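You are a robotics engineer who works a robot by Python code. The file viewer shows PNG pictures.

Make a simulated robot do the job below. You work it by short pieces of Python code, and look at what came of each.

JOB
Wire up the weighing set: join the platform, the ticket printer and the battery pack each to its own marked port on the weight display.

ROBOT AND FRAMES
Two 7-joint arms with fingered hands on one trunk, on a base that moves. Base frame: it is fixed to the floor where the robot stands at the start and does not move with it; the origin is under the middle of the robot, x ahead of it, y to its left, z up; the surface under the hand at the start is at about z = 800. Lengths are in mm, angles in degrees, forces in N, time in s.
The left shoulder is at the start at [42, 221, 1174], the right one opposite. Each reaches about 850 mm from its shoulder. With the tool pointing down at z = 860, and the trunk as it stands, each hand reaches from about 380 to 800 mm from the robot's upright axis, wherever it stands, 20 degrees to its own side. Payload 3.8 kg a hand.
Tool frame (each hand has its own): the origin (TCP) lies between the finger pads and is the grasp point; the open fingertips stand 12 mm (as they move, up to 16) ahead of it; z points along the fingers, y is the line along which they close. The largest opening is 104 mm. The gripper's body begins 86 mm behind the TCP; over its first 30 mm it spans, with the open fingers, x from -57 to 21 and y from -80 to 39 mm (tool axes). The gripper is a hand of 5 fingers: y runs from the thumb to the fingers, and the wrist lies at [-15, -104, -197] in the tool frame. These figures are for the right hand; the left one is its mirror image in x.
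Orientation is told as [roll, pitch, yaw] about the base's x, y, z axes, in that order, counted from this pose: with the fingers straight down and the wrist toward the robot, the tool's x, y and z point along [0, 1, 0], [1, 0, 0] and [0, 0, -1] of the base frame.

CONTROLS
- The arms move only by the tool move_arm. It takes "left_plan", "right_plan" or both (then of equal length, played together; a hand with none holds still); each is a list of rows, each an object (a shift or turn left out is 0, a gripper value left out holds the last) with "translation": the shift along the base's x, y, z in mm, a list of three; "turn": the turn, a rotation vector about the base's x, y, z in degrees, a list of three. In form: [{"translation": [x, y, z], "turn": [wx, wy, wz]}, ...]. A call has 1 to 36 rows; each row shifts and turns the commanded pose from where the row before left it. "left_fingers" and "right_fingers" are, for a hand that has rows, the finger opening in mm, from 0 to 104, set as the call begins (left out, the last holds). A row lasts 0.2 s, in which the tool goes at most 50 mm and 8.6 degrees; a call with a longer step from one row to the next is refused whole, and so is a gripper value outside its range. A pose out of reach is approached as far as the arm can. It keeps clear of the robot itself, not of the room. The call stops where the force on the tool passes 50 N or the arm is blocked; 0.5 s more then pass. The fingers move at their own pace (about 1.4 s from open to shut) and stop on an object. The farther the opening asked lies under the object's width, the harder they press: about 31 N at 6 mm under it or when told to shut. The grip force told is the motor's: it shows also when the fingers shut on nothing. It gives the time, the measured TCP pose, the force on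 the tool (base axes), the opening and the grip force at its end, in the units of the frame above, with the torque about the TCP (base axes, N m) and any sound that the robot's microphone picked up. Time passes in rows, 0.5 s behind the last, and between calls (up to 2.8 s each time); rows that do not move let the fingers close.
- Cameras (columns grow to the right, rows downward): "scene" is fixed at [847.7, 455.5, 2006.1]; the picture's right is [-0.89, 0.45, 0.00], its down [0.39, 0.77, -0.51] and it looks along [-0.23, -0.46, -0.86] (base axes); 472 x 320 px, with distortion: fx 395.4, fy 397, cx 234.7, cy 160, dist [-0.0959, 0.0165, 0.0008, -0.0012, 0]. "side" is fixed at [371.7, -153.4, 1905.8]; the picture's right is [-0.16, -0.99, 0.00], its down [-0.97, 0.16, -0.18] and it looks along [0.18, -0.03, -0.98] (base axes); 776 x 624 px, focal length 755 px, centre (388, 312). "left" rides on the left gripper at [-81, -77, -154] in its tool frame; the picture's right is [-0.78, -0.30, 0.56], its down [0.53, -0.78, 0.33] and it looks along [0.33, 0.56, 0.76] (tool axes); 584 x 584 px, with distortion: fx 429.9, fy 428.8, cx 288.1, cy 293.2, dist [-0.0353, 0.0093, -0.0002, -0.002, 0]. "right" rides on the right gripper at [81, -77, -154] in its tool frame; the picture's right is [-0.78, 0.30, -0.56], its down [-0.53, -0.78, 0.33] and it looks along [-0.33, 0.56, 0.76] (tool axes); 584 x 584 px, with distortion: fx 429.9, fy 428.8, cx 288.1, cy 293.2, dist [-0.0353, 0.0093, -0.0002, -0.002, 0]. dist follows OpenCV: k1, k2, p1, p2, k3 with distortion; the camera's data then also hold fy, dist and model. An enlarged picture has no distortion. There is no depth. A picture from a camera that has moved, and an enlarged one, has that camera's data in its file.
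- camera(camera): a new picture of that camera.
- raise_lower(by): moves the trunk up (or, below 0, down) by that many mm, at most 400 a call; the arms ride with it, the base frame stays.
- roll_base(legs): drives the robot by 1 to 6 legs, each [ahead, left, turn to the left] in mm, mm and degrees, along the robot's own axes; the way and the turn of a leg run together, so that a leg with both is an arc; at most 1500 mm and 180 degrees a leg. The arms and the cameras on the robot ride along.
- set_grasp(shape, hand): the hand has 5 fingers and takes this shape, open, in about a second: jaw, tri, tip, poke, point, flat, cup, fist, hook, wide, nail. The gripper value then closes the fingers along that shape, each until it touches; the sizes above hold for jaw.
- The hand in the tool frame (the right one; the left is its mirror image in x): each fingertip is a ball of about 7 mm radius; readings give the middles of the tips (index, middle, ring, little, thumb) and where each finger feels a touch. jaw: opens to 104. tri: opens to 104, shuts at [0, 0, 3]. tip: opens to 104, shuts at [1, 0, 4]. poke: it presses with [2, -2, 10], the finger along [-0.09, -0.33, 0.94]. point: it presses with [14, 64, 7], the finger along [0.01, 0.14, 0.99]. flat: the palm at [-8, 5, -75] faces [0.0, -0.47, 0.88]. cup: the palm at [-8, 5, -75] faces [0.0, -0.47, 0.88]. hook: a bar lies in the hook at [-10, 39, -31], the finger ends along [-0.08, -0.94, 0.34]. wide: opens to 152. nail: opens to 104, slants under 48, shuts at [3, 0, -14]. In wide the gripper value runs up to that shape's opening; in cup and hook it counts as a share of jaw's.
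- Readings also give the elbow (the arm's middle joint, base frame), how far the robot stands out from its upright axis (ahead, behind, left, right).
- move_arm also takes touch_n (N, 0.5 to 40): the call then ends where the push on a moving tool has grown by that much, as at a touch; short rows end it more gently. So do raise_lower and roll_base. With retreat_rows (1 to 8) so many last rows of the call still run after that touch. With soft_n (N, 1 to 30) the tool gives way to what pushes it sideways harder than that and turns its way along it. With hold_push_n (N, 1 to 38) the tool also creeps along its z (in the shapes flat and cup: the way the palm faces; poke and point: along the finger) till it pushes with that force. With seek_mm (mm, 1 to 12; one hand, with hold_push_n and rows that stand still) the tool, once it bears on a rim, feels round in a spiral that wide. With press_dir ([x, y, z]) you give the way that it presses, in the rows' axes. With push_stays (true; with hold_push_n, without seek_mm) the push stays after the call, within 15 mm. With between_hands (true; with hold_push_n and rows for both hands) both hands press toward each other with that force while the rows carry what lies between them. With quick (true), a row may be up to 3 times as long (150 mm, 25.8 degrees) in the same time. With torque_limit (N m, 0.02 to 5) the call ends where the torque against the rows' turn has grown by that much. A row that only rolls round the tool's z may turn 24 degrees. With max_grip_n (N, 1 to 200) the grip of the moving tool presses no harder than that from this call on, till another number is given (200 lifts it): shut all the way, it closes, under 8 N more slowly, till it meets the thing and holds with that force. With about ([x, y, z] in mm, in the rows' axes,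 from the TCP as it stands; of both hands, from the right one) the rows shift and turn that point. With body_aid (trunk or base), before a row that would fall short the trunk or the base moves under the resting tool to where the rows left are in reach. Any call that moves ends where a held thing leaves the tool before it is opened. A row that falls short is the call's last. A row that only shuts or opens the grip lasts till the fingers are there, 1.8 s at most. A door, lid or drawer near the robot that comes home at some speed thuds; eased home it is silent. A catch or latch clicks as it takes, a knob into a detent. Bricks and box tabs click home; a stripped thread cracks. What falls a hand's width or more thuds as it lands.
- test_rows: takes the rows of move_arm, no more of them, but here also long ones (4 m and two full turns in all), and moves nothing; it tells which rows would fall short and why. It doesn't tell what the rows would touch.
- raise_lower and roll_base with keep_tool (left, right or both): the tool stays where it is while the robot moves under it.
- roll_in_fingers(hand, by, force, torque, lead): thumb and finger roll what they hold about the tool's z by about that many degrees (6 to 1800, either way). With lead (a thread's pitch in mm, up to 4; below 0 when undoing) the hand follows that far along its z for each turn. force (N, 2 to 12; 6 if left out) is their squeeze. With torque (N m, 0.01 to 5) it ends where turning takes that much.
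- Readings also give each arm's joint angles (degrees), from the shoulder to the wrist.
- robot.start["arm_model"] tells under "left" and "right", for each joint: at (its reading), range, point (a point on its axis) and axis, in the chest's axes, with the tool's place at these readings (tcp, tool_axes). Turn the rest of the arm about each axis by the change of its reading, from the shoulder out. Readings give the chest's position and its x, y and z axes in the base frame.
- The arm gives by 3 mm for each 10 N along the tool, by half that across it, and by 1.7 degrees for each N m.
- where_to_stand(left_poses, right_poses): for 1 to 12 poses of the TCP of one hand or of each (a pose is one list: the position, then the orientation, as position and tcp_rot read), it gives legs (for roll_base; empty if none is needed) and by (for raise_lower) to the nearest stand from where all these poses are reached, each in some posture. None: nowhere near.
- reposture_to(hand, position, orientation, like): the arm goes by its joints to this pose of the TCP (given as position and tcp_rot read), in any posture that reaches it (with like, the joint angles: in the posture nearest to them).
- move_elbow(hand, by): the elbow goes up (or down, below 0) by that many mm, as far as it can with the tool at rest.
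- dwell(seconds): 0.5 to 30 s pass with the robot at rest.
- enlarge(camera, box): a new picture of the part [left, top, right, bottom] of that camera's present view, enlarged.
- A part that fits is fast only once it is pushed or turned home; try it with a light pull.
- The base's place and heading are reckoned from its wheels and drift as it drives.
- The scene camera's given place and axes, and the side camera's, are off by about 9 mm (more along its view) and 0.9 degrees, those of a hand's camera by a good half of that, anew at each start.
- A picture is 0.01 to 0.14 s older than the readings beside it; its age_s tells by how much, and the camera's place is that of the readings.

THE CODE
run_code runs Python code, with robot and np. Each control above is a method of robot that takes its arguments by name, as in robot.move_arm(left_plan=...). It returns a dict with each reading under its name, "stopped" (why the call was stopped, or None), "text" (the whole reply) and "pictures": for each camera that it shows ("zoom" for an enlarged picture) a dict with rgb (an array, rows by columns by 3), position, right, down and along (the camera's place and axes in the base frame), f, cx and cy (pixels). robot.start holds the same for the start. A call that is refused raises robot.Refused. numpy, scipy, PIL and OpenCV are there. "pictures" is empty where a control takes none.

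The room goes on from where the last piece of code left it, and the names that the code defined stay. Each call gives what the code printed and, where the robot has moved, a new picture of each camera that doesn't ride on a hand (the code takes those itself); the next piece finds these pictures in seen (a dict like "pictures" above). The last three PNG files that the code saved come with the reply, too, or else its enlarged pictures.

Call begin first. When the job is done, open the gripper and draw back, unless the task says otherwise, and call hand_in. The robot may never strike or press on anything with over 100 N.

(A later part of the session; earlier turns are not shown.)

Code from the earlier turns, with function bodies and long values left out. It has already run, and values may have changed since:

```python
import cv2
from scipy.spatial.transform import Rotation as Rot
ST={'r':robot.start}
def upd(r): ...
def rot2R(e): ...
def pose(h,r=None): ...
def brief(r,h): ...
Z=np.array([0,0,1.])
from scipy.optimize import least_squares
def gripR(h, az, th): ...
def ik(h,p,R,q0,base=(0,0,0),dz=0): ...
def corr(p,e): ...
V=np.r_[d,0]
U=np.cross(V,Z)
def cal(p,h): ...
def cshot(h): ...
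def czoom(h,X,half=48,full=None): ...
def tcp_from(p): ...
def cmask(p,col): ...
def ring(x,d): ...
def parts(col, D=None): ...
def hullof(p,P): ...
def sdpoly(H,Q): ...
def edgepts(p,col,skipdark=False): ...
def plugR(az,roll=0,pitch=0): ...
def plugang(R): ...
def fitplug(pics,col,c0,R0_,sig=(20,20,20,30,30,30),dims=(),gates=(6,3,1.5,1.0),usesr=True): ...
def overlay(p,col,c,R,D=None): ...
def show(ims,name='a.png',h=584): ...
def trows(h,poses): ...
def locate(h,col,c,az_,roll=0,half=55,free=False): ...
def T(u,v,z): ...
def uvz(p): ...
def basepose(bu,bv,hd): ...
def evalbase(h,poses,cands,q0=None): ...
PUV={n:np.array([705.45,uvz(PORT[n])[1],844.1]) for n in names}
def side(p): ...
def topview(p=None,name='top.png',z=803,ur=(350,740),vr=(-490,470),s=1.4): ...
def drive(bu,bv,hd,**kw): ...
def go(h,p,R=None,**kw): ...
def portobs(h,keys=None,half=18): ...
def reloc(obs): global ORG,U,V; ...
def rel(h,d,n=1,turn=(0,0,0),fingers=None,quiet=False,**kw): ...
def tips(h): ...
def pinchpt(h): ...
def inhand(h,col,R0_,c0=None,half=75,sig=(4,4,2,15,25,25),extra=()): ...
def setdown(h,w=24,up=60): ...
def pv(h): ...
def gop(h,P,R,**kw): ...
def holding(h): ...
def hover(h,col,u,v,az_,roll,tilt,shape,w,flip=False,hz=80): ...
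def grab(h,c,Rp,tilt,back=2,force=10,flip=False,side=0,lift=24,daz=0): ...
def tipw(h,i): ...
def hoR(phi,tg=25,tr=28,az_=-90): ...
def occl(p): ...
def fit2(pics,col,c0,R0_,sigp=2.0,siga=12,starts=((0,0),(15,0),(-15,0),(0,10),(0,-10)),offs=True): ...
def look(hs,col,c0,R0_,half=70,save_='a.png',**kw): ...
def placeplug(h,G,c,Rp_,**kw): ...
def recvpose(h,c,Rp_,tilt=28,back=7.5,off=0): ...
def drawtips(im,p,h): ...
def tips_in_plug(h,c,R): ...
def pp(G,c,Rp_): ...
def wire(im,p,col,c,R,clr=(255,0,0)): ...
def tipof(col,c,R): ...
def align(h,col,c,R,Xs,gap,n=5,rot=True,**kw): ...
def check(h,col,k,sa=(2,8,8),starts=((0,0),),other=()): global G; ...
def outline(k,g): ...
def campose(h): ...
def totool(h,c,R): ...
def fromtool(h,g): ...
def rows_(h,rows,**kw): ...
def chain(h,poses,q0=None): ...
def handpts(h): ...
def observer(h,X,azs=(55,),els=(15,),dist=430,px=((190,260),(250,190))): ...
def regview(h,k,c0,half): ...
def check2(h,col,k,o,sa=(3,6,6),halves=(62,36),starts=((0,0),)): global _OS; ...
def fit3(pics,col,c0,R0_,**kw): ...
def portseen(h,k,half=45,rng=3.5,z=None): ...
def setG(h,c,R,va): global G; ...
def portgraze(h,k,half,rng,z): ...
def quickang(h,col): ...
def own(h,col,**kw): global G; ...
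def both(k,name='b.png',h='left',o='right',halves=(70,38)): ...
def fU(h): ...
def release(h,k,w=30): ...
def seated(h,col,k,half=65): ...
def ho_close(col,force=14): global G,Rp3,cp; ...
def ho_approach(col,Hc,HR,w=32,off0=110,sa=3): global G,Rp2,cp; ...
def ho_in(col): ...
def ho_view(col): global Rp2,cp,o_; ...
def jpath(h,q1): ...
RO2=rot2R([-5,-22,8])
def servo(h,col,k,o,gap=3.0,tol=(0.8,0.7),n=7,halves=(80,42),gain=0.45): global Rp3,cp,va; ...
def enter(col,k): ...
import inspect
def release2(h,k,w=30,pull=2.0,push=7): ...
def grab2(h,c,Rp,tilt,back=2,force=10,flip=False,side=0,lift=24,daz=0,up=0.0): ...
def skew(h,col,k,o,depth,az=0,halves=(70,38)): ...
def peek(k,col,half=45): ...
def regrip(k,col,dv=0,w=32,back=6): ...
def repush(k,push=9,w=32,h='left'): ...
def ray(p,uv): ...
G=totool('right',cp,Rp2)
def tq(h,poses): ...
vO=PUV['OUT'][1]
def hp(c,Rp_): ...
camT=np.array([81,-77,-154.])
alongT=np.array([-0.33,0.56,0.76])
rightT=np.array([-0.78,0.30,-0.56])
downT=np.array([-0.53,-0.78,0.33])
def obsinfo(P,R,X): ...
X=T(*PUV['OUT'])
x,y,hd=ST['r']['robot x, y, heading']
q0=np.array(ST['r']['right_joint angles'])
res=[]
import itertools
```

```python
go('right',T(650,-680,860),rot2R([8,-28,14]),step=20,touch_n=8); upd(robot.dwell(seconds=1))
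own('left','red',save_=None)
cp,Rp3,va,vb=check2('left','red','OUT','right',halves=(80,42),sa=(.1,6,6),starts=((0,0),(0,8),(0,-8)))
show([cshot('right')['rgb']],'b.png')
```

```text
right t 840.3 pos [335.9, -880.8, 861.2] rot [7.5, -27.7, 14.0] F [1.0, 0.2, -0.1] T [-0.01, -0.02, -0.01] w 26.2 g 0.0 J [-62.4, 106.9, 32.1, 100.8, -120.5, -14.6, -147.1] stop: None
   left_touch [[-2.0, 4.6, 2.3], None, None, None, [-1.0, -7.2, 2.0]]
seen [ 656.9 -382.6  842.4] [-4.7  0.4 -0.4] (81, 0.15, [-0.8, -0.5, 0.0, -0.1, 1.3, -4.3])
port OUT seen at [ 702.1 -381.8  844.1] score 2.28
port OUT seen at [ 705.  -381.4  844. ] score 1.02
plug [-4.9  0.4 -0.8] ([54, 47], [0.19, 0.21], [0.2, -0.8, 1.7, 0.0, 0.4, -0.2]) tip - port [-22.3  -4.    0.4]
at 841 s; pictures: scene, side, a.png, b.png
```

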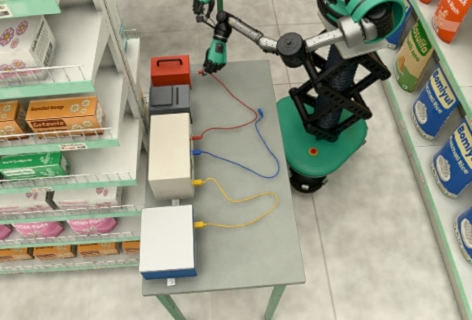

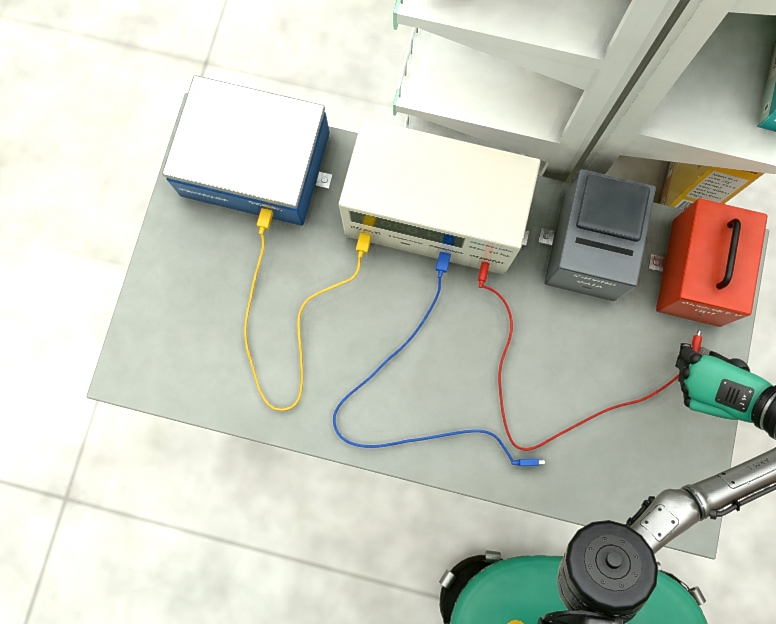

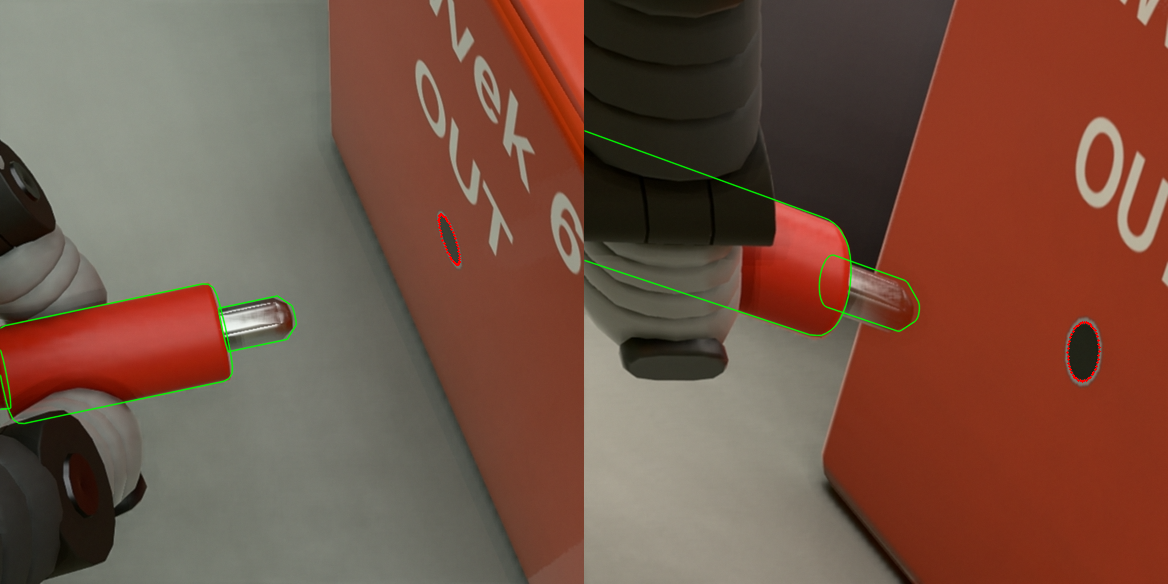

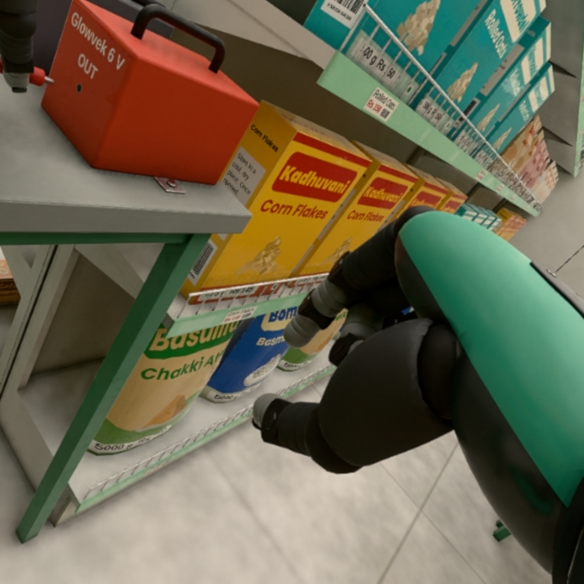

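```python
setG('left',cp,Rp3,va)
align('left','red',cp,Rp3,T(*PUV['OUT']),6.0,n=8); upd(robot.dwell(seconds=2.5))
cp,Rp3,va,vb=check2('left','red','OUT','right',halves=(70,36),sa=(.1,6,6),starts=((0,0),(0,6),(0,-6)))
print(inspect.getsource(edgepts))
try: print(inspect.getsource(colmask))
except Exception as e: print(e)
```

```text
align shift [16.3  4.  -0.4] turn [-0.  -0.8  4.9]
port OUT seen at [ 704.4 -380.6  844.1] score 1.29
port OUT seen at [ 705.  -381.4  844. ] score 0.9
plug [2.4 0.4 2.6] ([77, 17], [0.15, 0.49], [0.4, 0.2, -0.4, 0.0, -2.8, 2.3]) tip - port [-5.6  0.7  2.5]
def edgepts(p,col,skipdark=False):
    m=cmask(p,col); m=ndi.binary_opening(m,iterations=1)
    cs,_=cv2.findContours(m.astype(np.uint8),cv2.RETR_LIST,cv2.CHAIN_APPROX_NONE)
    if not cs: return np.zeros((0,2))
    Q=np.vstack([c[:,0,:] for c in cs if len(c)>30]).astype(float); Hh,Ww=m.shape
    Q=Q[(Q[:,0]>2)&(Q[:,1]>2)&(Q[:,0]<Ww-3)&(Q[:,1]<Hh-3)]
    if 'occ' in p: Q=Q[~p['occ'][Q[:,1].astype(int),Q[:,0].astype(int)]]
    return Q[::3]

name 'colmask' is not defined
at 847 s; pictures: scene, side, a.png
```

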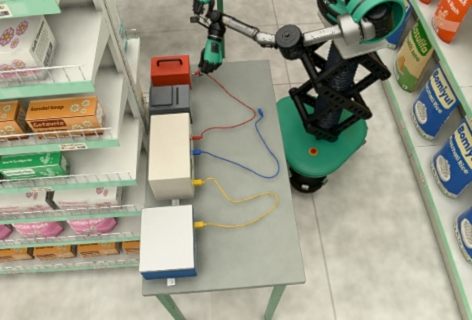

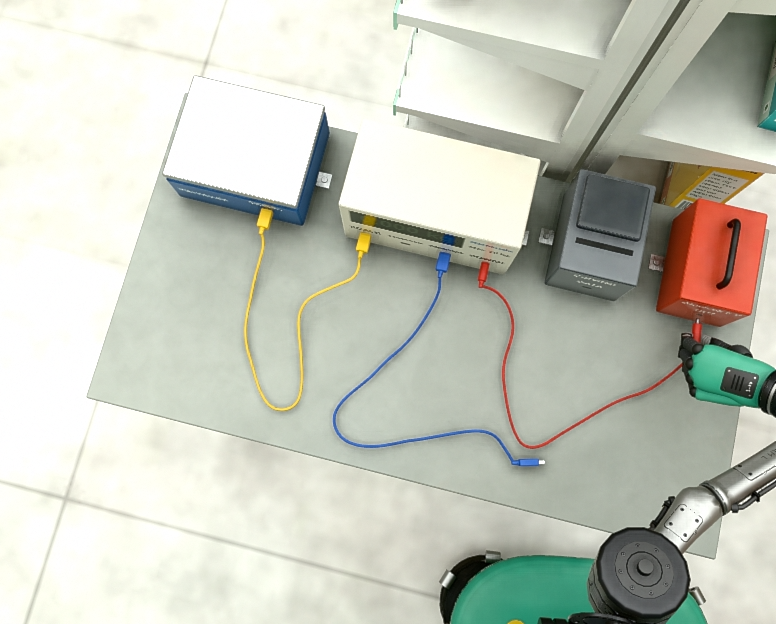

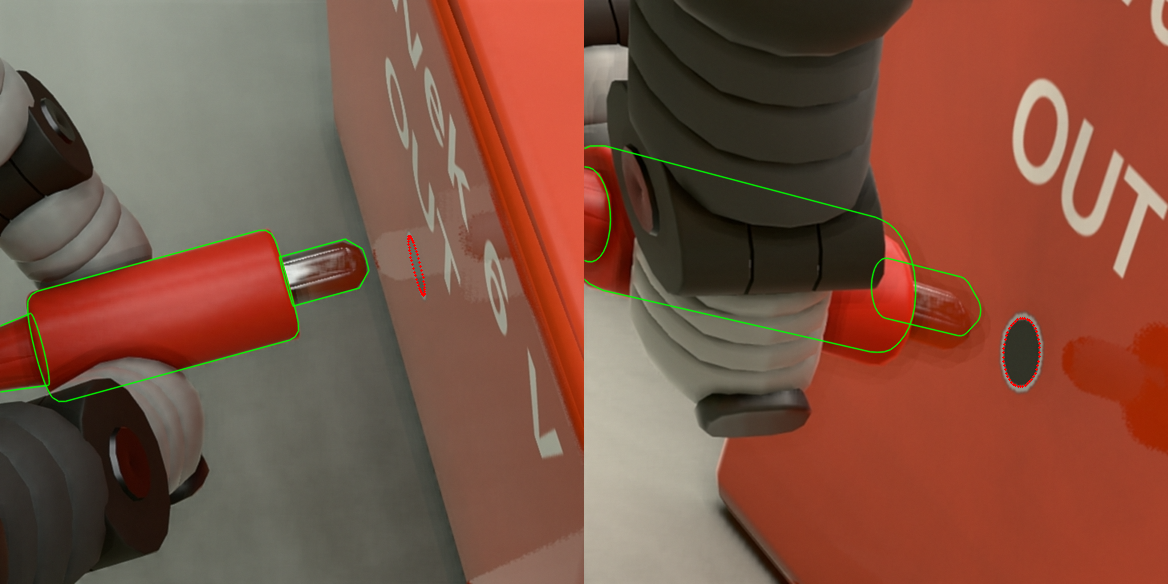

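```python
im=cv2.GaussianBlur(np.asarray(vb['rgb']).astype(np.float32),(0,0),1.2)
for xy in [(270,320),(300,280),(310,250),(300,345),(300,380),(350,230),(360,310),(520,370),(30,180),(330,150)]:
    r_,g_,b_=im[xy[1],xy[0]]; print(xy,round(r_),round(g_),round(b_),round((g_-b_)/(r_-b_+1e-3),3),round(g_/r_,2))
hue=(im[...,1]-im[...,2])/(im[...,0]-im[...,2]+1e-3)
show([np.asarray(vb['rgb']),np.repeat(np.clip(hue*255/0.3,0,255)[...,None],3,2).astype(np.uint8)],'b.png')
```

```text
(270, 320) 167 30 8 0.135 0.18
(300, 280) 211 80 68 0.08 0.38
(310, 250) 238 103 93 0.07 0.43
(300, 345) 149 22 2 0.135 0.15
(300, 380) 163 66 42 0.197 0.4
(350, 230) 171 71 49 0.186 0.42
(360, 310) 136 40 9 0.238 0.29
(520, 370) 152 47 20 0.208 0.31
(30, 180) 95 17 3 0.148 0.17
(330, 150) 175 74 51 0.181 0.42
at 847 s; pictures: b.png
```

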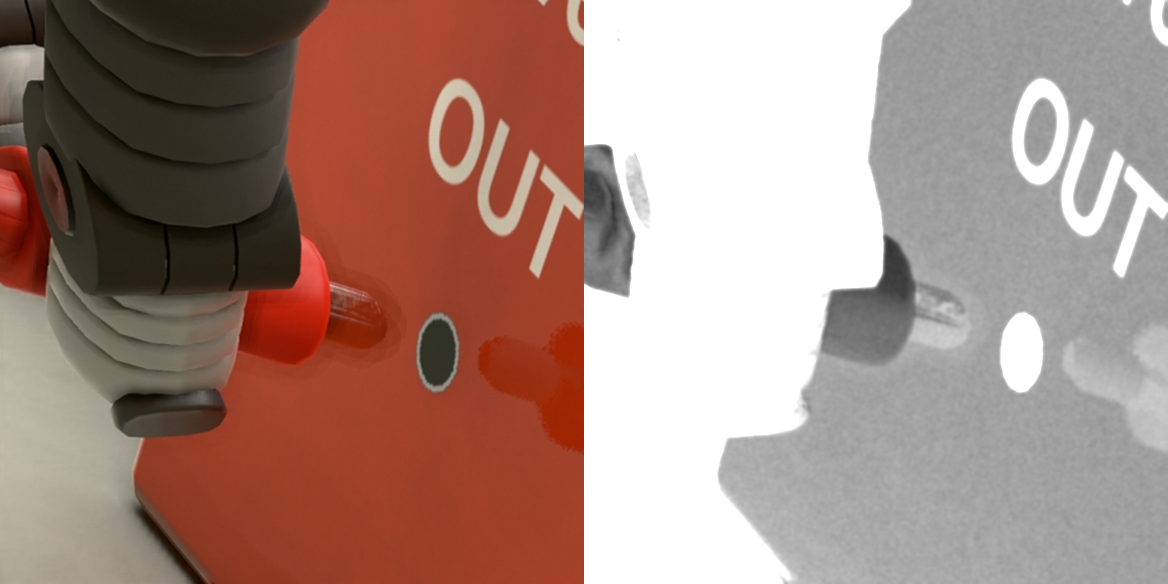

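```python
_cmask0=cmask; _regview0=regview
def cmask(p,col):
    m=_cmask0(p,col)
    if col=='red' and p.get('hue'):
        im=cv2.GaussianBlur(np.asarray(p['rgb']).astype(np.float32),(0,0),1.2)
        m=m&((im[...,1]-im[...,2])/(im[...,0]-im[...,2]+1e-3)<0.168)
    return m
def regview(h,k,c0,half):
    q,im=_regview0(h,k,c0,half); q['hue']=(h=='right' and k=='OUT'); return q,im
cp,Rp3,va,vb=check2('left','red','OUT','right',halves=(70,40),sa=(.1,6,6),starts=((0,0),(0,6),(0,-6))); setG('left',cp,Rp3,va)
d=servo('left','red','OUT','right',gap=3.5,halves=(70,40),tol=(0.7,0.6)); print(d,plugang(Rp3))
```

```text
port OUT seen at [ 704.4 -380.7  844.1] score 1.28
port OUT seen at [ 705.  -381.4  844. ] score 0.9
plug [ 3.4  0.4 -0.1] ([77, 43], [0.2, 0.24], [0.8, 0.7, -1.2, 0.0, -0.1, 3.3]) tip - port [-5.1  1.6  0.7]
port OUT seen at [ 704.4 -380.7  844.1] score 1.27
port OUT seen at [ 705.  -381.4  844.1] score 0.9
plug [ 3.6  0.5 -0.4] ([77, 42], [0.23, 0.24], [0.1, 0.0, -0.1, 0.0, 0.3, 0.2]) tip - port [-5.   1.7  0.5]
port OUT seen at [ 703.6 -382.2  844.1] score 1.38
port OUT seen at [ 705.  -381.4  844. ] score 0.89
plug [ 3.8  0.5 -0.9] ([69, 44], [0.26, 0.26], [0.1, -0.0, -0.0, -0.0, 0.4, 0.2]) tip - port [-4.5  1.5 -0.4]
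port OUT seen at [ 704.  -381.9  844.1] score 1.13
port OUT seen at [ 705.  -381.4  844. ] score 0.89
plug [ 7.8  0.4 -0.2] ([71, 49], [0.17, 0.33], [0.7, 0.4, 1.2, -0.0, -0.6, 4.0]) tip - port [-3.7  2.8  1. ]
port OUT seen at [ 702.5 -382.   844.1] score 1.13
port OUT seen at [ 704.9 -381.3  844. ] score 0.93
plug [ 5.8  0.5 -0.6] ([69, 47], [0.14, 0.3], [-0.6, -0.2, 0.2, -0.0, 0.4, -2.0]) tip - port [-2.6  0.2  0.4]
[-2.6  0.2  0.4] [ 5.8  0.5 -0.6]
at 850 s; pictures: scene, side, a.png
```

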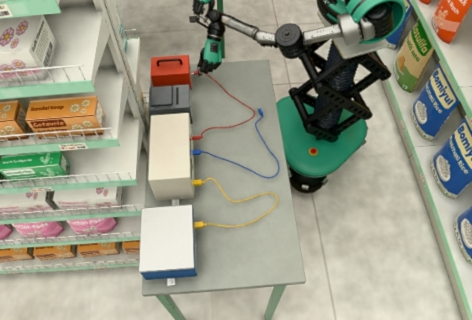

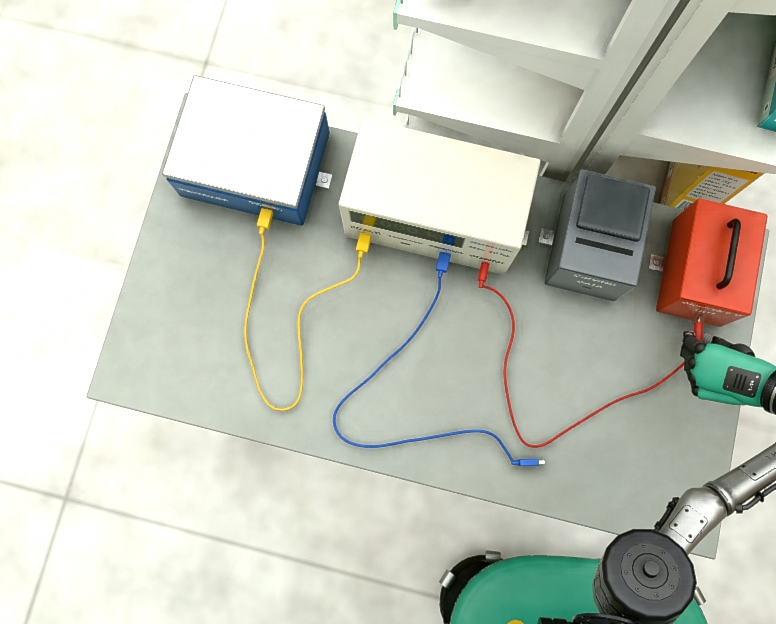

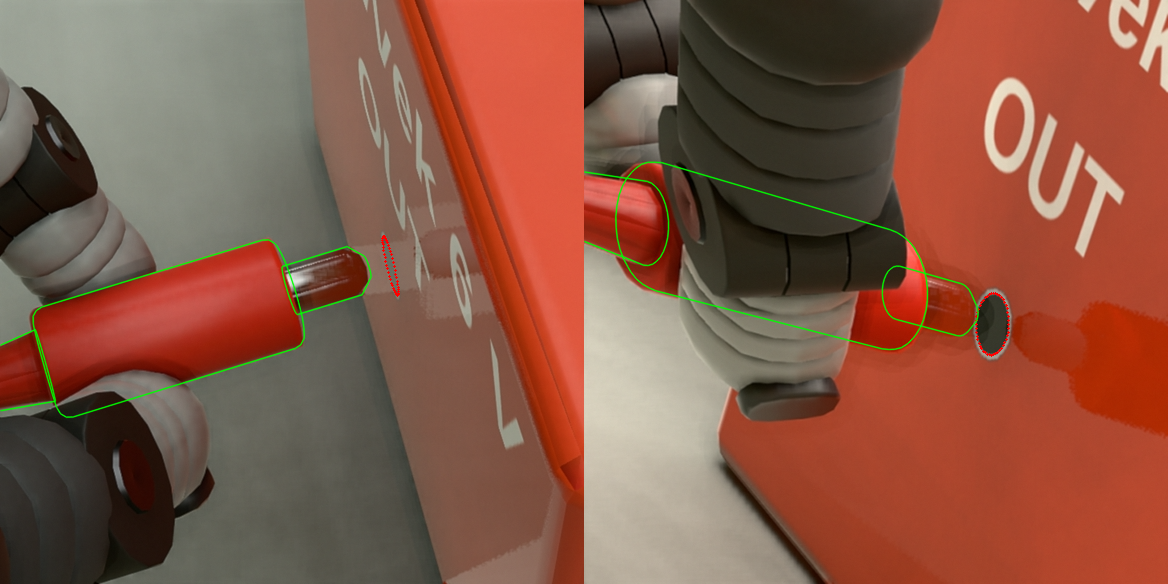

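```python
p0=pose('left')[0]
r=rows_('left',[U*1.0]*5+[U*1.0+V*0.35]*6,touch_n=5); print('moved',uvz(pose('left')[0])-uvz(p0)); both('OUT')
```

```text
left t 853.2 pos [476.0, -615.4, 845.0] rot [-28.8, -3.4, 75.0] F [-2.2, 1.5, 0.4] T [-0.01, -0.01, -0.03] w 8.4 g 14.7 J [73.2, -11.6, -83.5, 43.5, 21.4, -100.0, 151.5] stop: stopped in row 11 (left hand): the force on the tool changed by as much as was asked; the commanded pose now lies on the row's line, as far along as the tool got
   left_touch [[-2.4, 4.5, 3.2], None, None, None, [-1.1, -6.7, 2.3]]
moved [ 4.8  1.  -0.7]
at 853 s; pictures: scene, side, b.png
```

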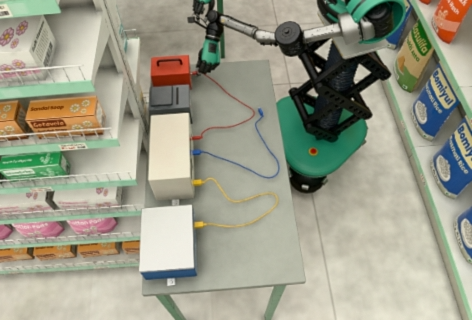

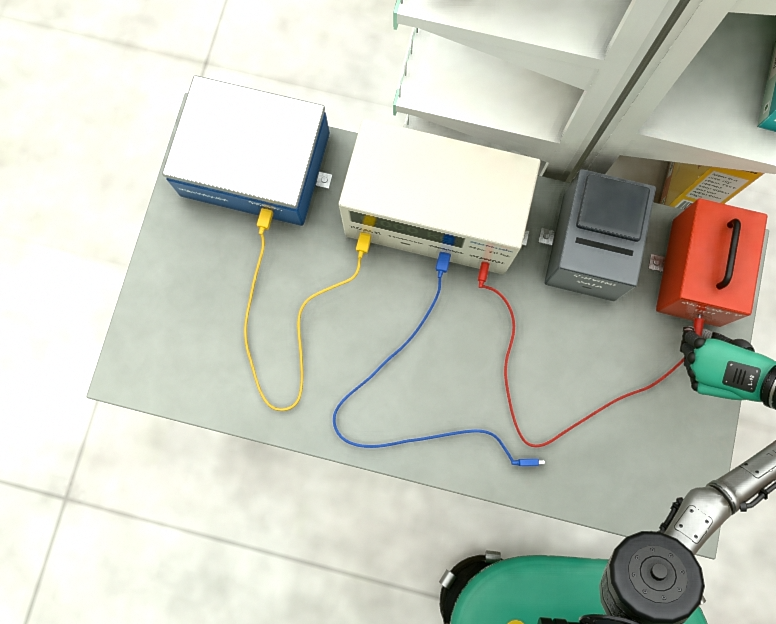

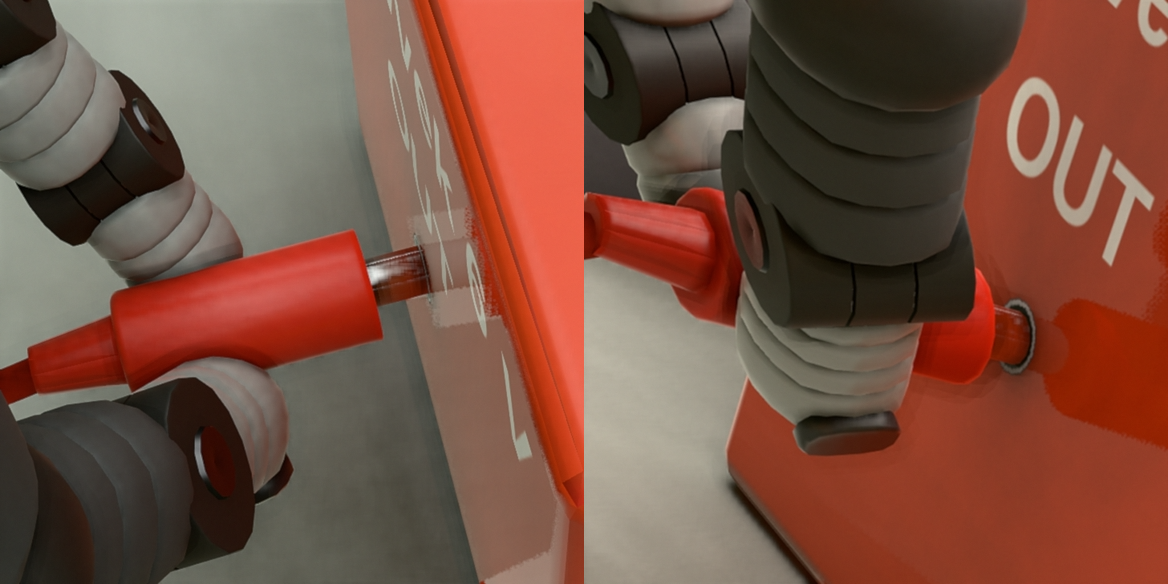

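```python
p0=pose('left')[0]
rows_('left',[0.3*U+0.4*V]*2+[0*V]*2,left_fingers=0,max_grip_n=17)
r=rows_('left',[U*0.8]*16,touch_n=13); print('moved',uvz(pose('left')[0])-uvz(p0),r.get('heard')); both('OUT')
```

```text
left t 854.0 pos [477.2, -613.8, 846.8] rot [-28.6, -3.4, 75.1] F [-5.0, 3.5, -0.1] T [0.01, 0.01, 0.0] w 8.8 g 16.6 J [73.4, -11.7, -83.5, 43.1, 21.5, -100.0, 151.3] stop: None
   left_touch [[-2.9, 6.1, 3.5], None, None, None, [-1.1, -5.3, 2.2]]
left t 857.5 pos [484.4, -617.7, 845.4] rot [-28.6, -3.4, 75.4] F [-14.0, 7.8, -0.2] T [0.02, 0.0, 0.03] w 8.7 g 17.3 J [73.9, -15.1, -83.1, 36.3, 21.4, -97.0, 149.9] stop: None
   left_touch [[-0.9, 6.2, 3.0], None, None, None, [0.3, -6.2, 1.9]]
   heard snap
moved [8.6 1.1 0.4] snap
at 858 s; pictures: scene, side, b.png
```

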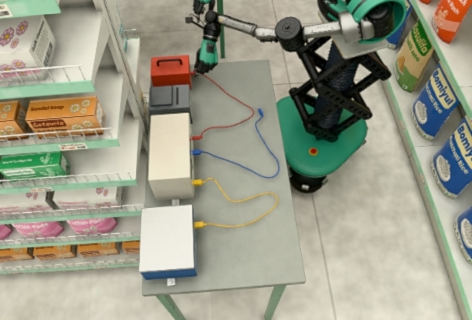

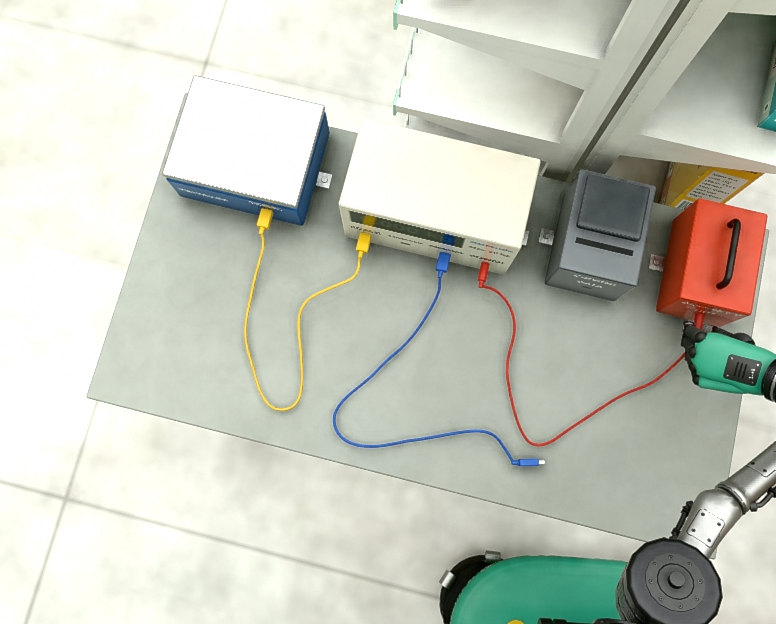

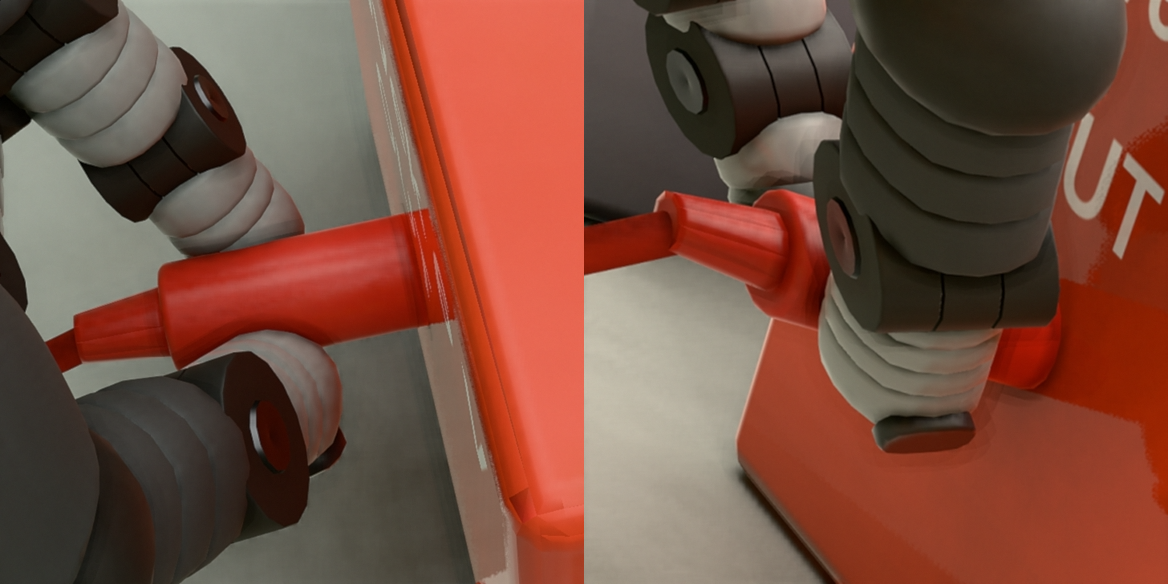

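```python
release2('left','OUT',push=10)
both('OUT')
rel('left',-45*U+45*Z,n=4)
```

```text
pull 2.2 pinch [ 684.4 -385.1  843.5] None
left t 868.9 pos [483.1, -617.2, 845.2] rot [-28.9, -3.3, 75.2] F [-5.4, 3.6, 0.7] T [-0.01, 0.02, -0.03] w 8.7 g 17.6 J [73.5, -14.0, -82.8, 38.5, 20.8, -98.0, 150.3] stop: stopped in row 10 (left hand): the force on the tool changed by as much as was asked; the commanded pose now lies on the row's line, as far along as the tool got
   left_touch [[-2.6, 5.0, 3.1], None, None, None, [-1.1, -7.2, 1.4]]
push -6.4 pinch [ 685.8 -384.6  842.9]
rest -1.6 pinch [ 684.9 -384.6  842.4]
left t 876.1 pos [425.5, -593.9, 917.2] rot [-29.1, -3.2, 75.1] F [0.2, 0.1, -0.4] T [0.0, 0.02, 0.0] w 32.4 g 0.1 J [82.2, 0.8, -89.2, 73.2, 36.0, -115.3, 161.2] stop: None
at 876 s; pictures: scene, side, pull.png, b.png
```

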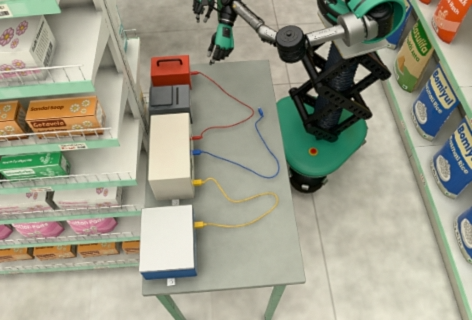

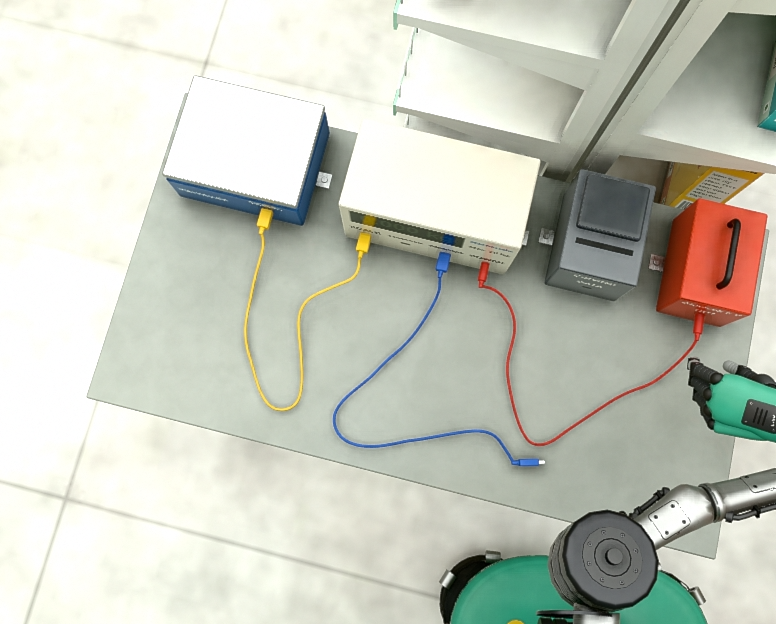

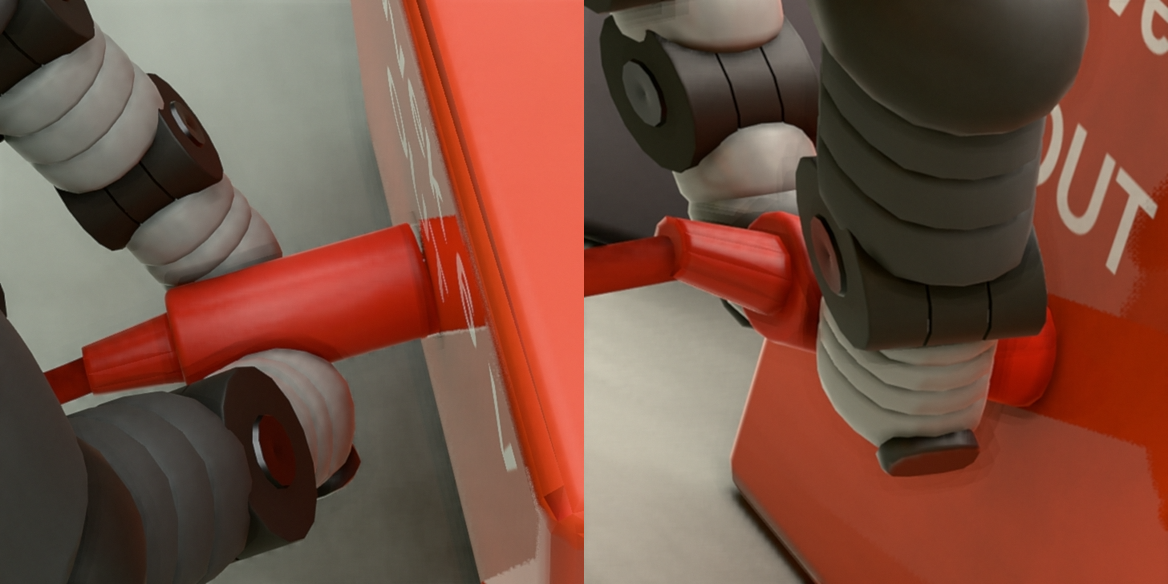

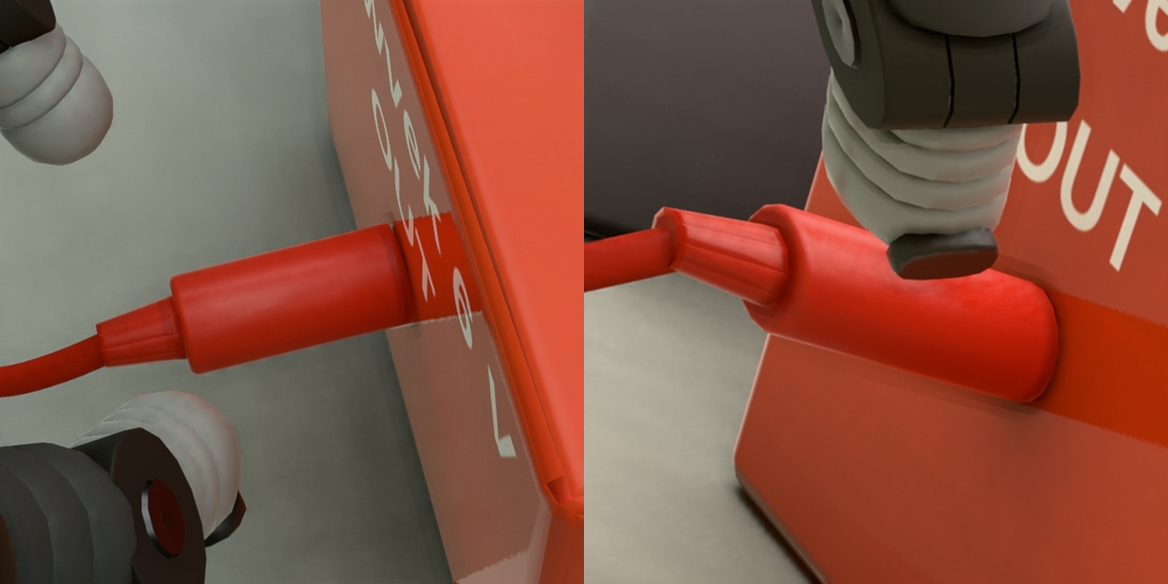

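```python
go('left',T(580,-250,950),gripR('left',-35,25),quiet=True)
go('left',T(520,20,970),gripR('left',-80,20))
topview(name='top.png',ur=(400,540),vr=(-290,-90),s=6);
print(ST['r']['right_joint angles'])
seqr=[(T(560,-620,950),gripR('right',100,25)),(T(480,-350,930),gripR('right',104,25)),(T(444,-203,880),gripR('right',104,25)),(T(444,-203,808),gripR('right',104,25))]
print(tq('right',seqr))
```

```text
left t 879.8 pos [484.8, -183.0, 971.0] rot [-20.5, -0.4, -12.0] F [0.1, 0.7, -0.3] T [-0.03, 0.01, 0.0] w 32.4 g 0.0 J [86.3, 84.2, -83.0, 91.3, 104.7, -47.6, 7.6] stop: None
[-62.8, 106.9, 32.4, 100.7, -120.2, -14.7, -147.4]
right hand would fall short: row 14, 15, 16, 17, 18, 19, 20 (row 14: joint 1, 2 at its end (1 is at the shoulder); short by 17.0 mm and 0.0 degrees; a
at 880 s; pictures: scene, side, top.png
```

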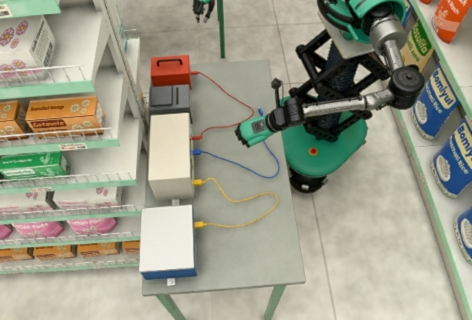

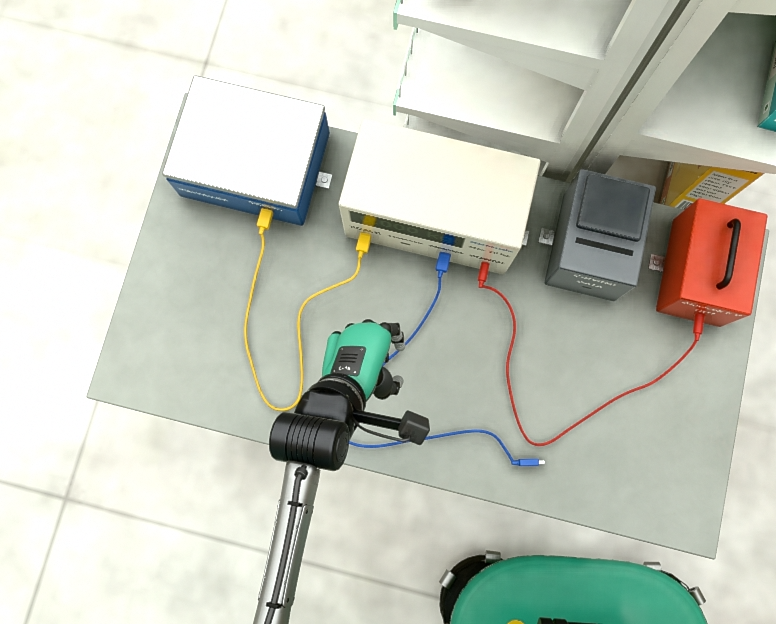

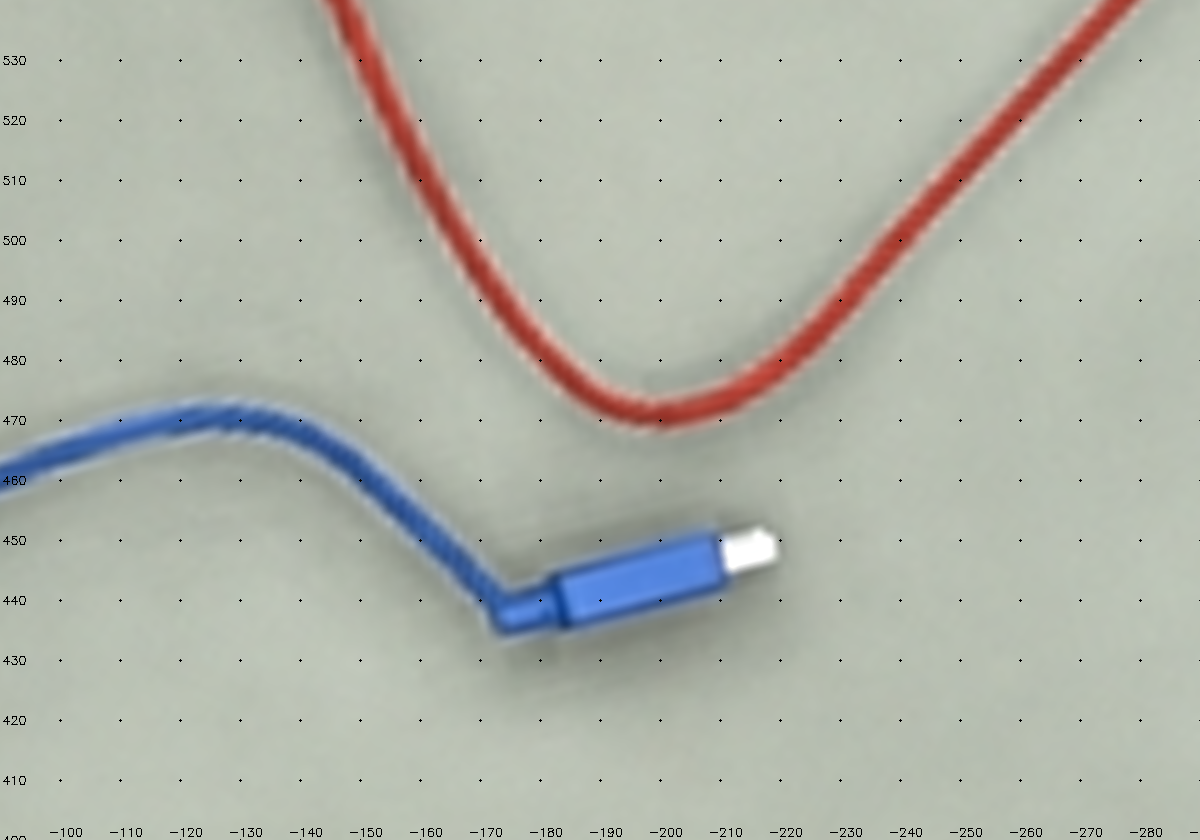

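```python
go('right',T(580,-690,930),RO2,step=20)
print('elbow',uvz(np.array(ST['r']['right_elbow'])))
r=upd(robot.move_elbow(hand='right',by=160)); brief(r,'right'); print('elbow',uvz(np.array(ST['r']['right_elbow'])))
print(tq('right',seqr))
```

```text
right t 882.4 pos [302.7, -870.5, 896.7] rot [1.8, -24.6, 10.8] F [0.5, 0.6, -0.1] T [0.01, 0.02, 0.01] w 26.2 g 0.0 J [-34.7, 146.3, -14.4, 117.2, -64.0, -43.1, -172.2] stop: None
!!! fell short by 47.4
elbow [ 356.6 -830.3 1336.4]
right t 882.9 pos [302.8, -870.1, 896.8] rot [1.8, -24.6, 10.9] F [-0.7, 0.8, -0.1] T [0.01, -0.01, -0.02] w 26.2 g 0.1 J [-34.7, 146.3, -14.4, 117.2, -64.1, -43.1, -172.2] stop: None
elbow [ 356.6 -830.3 1336.4]
right hand would fall short: row 8, 9, 10, 11, 12, 13, 14, 15, 16, 17, 18 (row 8: joint 2, 7 at its end (1 is at the shoulder); short by 25.0 mm and 0
at 883 s; pictures: scene, side
```

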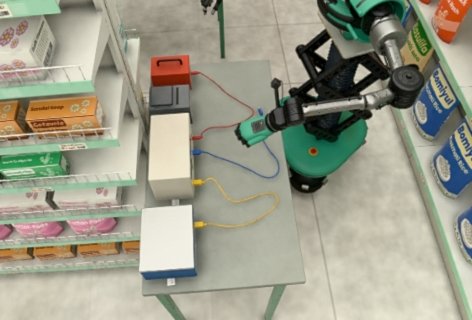

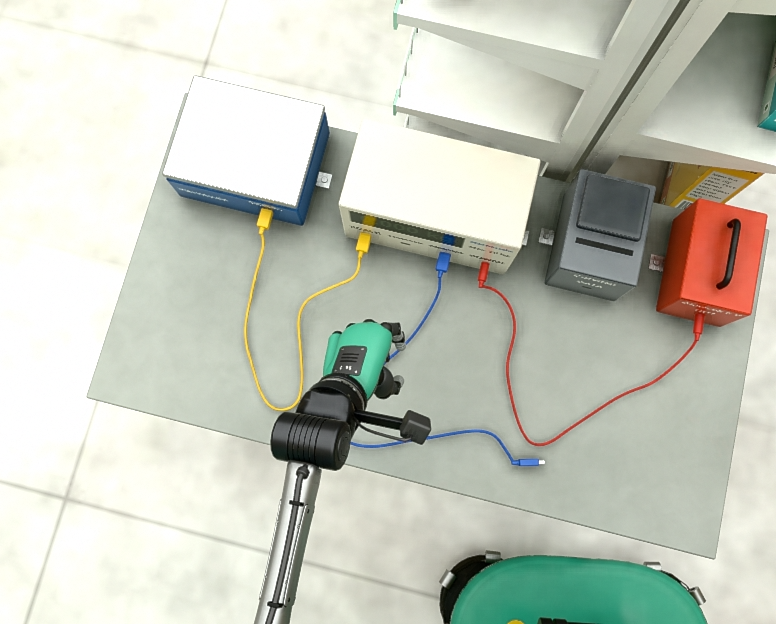

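```python
x,y,hd=ST['r']['robot x, y, heading']
Pt,Rt=T(560,-660,960),gripR('right',95,25)
for q0 in ([54,110,-70,130,-136,10,-139],[55,80,-67,120,-130,30,-130]):
    q,e,m,el=ik('right',Pt,Rt,np.array(q0,float),(x,y,hd)); print(q.round(),e,m,uvz(el)); jpath('right',q)
print(uvz(pose('right')[0]))
```

```text
[   6.  100.  -11.  127. -104.   32. -120.] 0.02074332795745334 16.613402192443118 [ 224.8 -974.  1219.5]
hand box u,v,z [ 395.6 -881.9  877.8] [ 670.6 -625.6 1201.8]
[   7.   99.  -12.  127. -105.   34. -121.] 0.007205233103807572 16.613553775239325 [ 223.8 -975.2 1213.7]
hand box u,v,z [ 395.6 -882.9  877.8] [ 670.6 -625.6 1201.8]
[ 613.5 -685.4  896.8]
at 883 s; pictures: none, as the robot has not moved
```

```python
def R2rot(R):
    s=least_squares(lambda a:Rot.from_matrix(rot2R(a)@R.T).as_rotvec(),[0,0,0]); return s.x
rot=R2rot(Rt); print(rot)
r=upd(robot.reposture_to(hand='right',position=Pt.tolist(),orientation=rot.tolist(),like=[20,100,-28,128,-112,30,-125])); brief(r,'right'); print('elbow',uvz(np.array(ST['r']['right_elbow'])))
seqr=[(T(480,-350,930),gripR('right',104,25)),(T(444,-203,880),gripR('right',104,25)),(T(444,-203,808),gripR('right',104,25))]
print(tq('right',seqr))
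Rh=plugR(-80,50)@plugR(0,90).T@gripR('right',180,25)
for v in(-200,-260,-320): print(v,tq('right',seqr+[(T(444,-203,850),gripR('right',104,25)),(T(540,v,885),Rh)]))
```

```text
[ 25.   -0.  -17.5]
right t 885.7 pos [263.4, -826.2, 959.2] rot [25.0, -0.1, -17.4] F [-0.4, 0.1, 0.0] T [-0.03, -0.04, -0.01] w 26.2 g 0.0 J [19.8, 96.0, -23.7, 127.9, -105.9, 36.1, -121.9] stop: None
elbow [ 221.  -977.4 1200.4]
every row is in reach
-200 every row is in reach
-260 every row is in reach
-320 every row is in reach
at 886 s; pictures: scene, side
```

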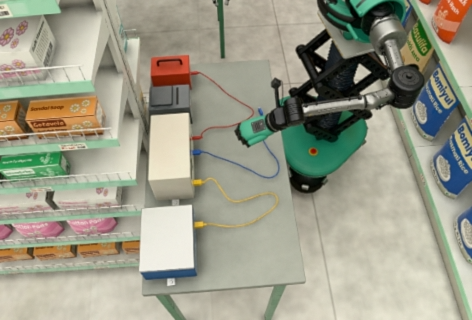

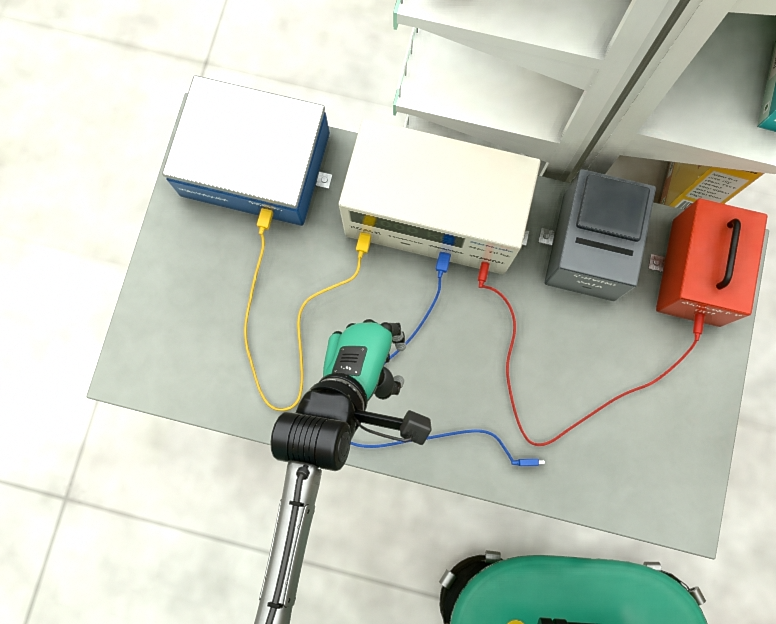

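```python
go('right',T(480,-350,930),gripR('right',104,25),quiet=True)
c,Rp,z=hover('right','blue',443,-197,-75,90,25,'tip',20,flip=True)
brief(ST['r'],'right'); print(uvz(c),plugang(Rp)); tips('right')
show([overlay(z,'blue',c,Rp),czoom('right',c,110)['rgb']],'a.png')
```

```text
plug [ 444.7 -194.3  808.4] [-74.7  90.    0. ] rms 0.13
right t 891.7 pos [333.8, -364.5, 836.2] rot [25.4, -0.2, -7.3] F [-0.1, -1.0, -0.3] T [-0.03, 0.03, 0.01] w 19.2 g 0.1 J [65.7, 7.3, -89.4, 96.0, -158.7, 65.9, -79.3] stop: None
[ 444.7 -194.3  808.4] [-74.7  90.    0. ]
tips tool [[0.8, 17.2, 4.4], [0.6, -17.8, 3.6]] world [ 464.3 -199.4  832.6] [ 430.7 -209.1  833.1]
at 892 s; pictures: scene, side, a.png
```

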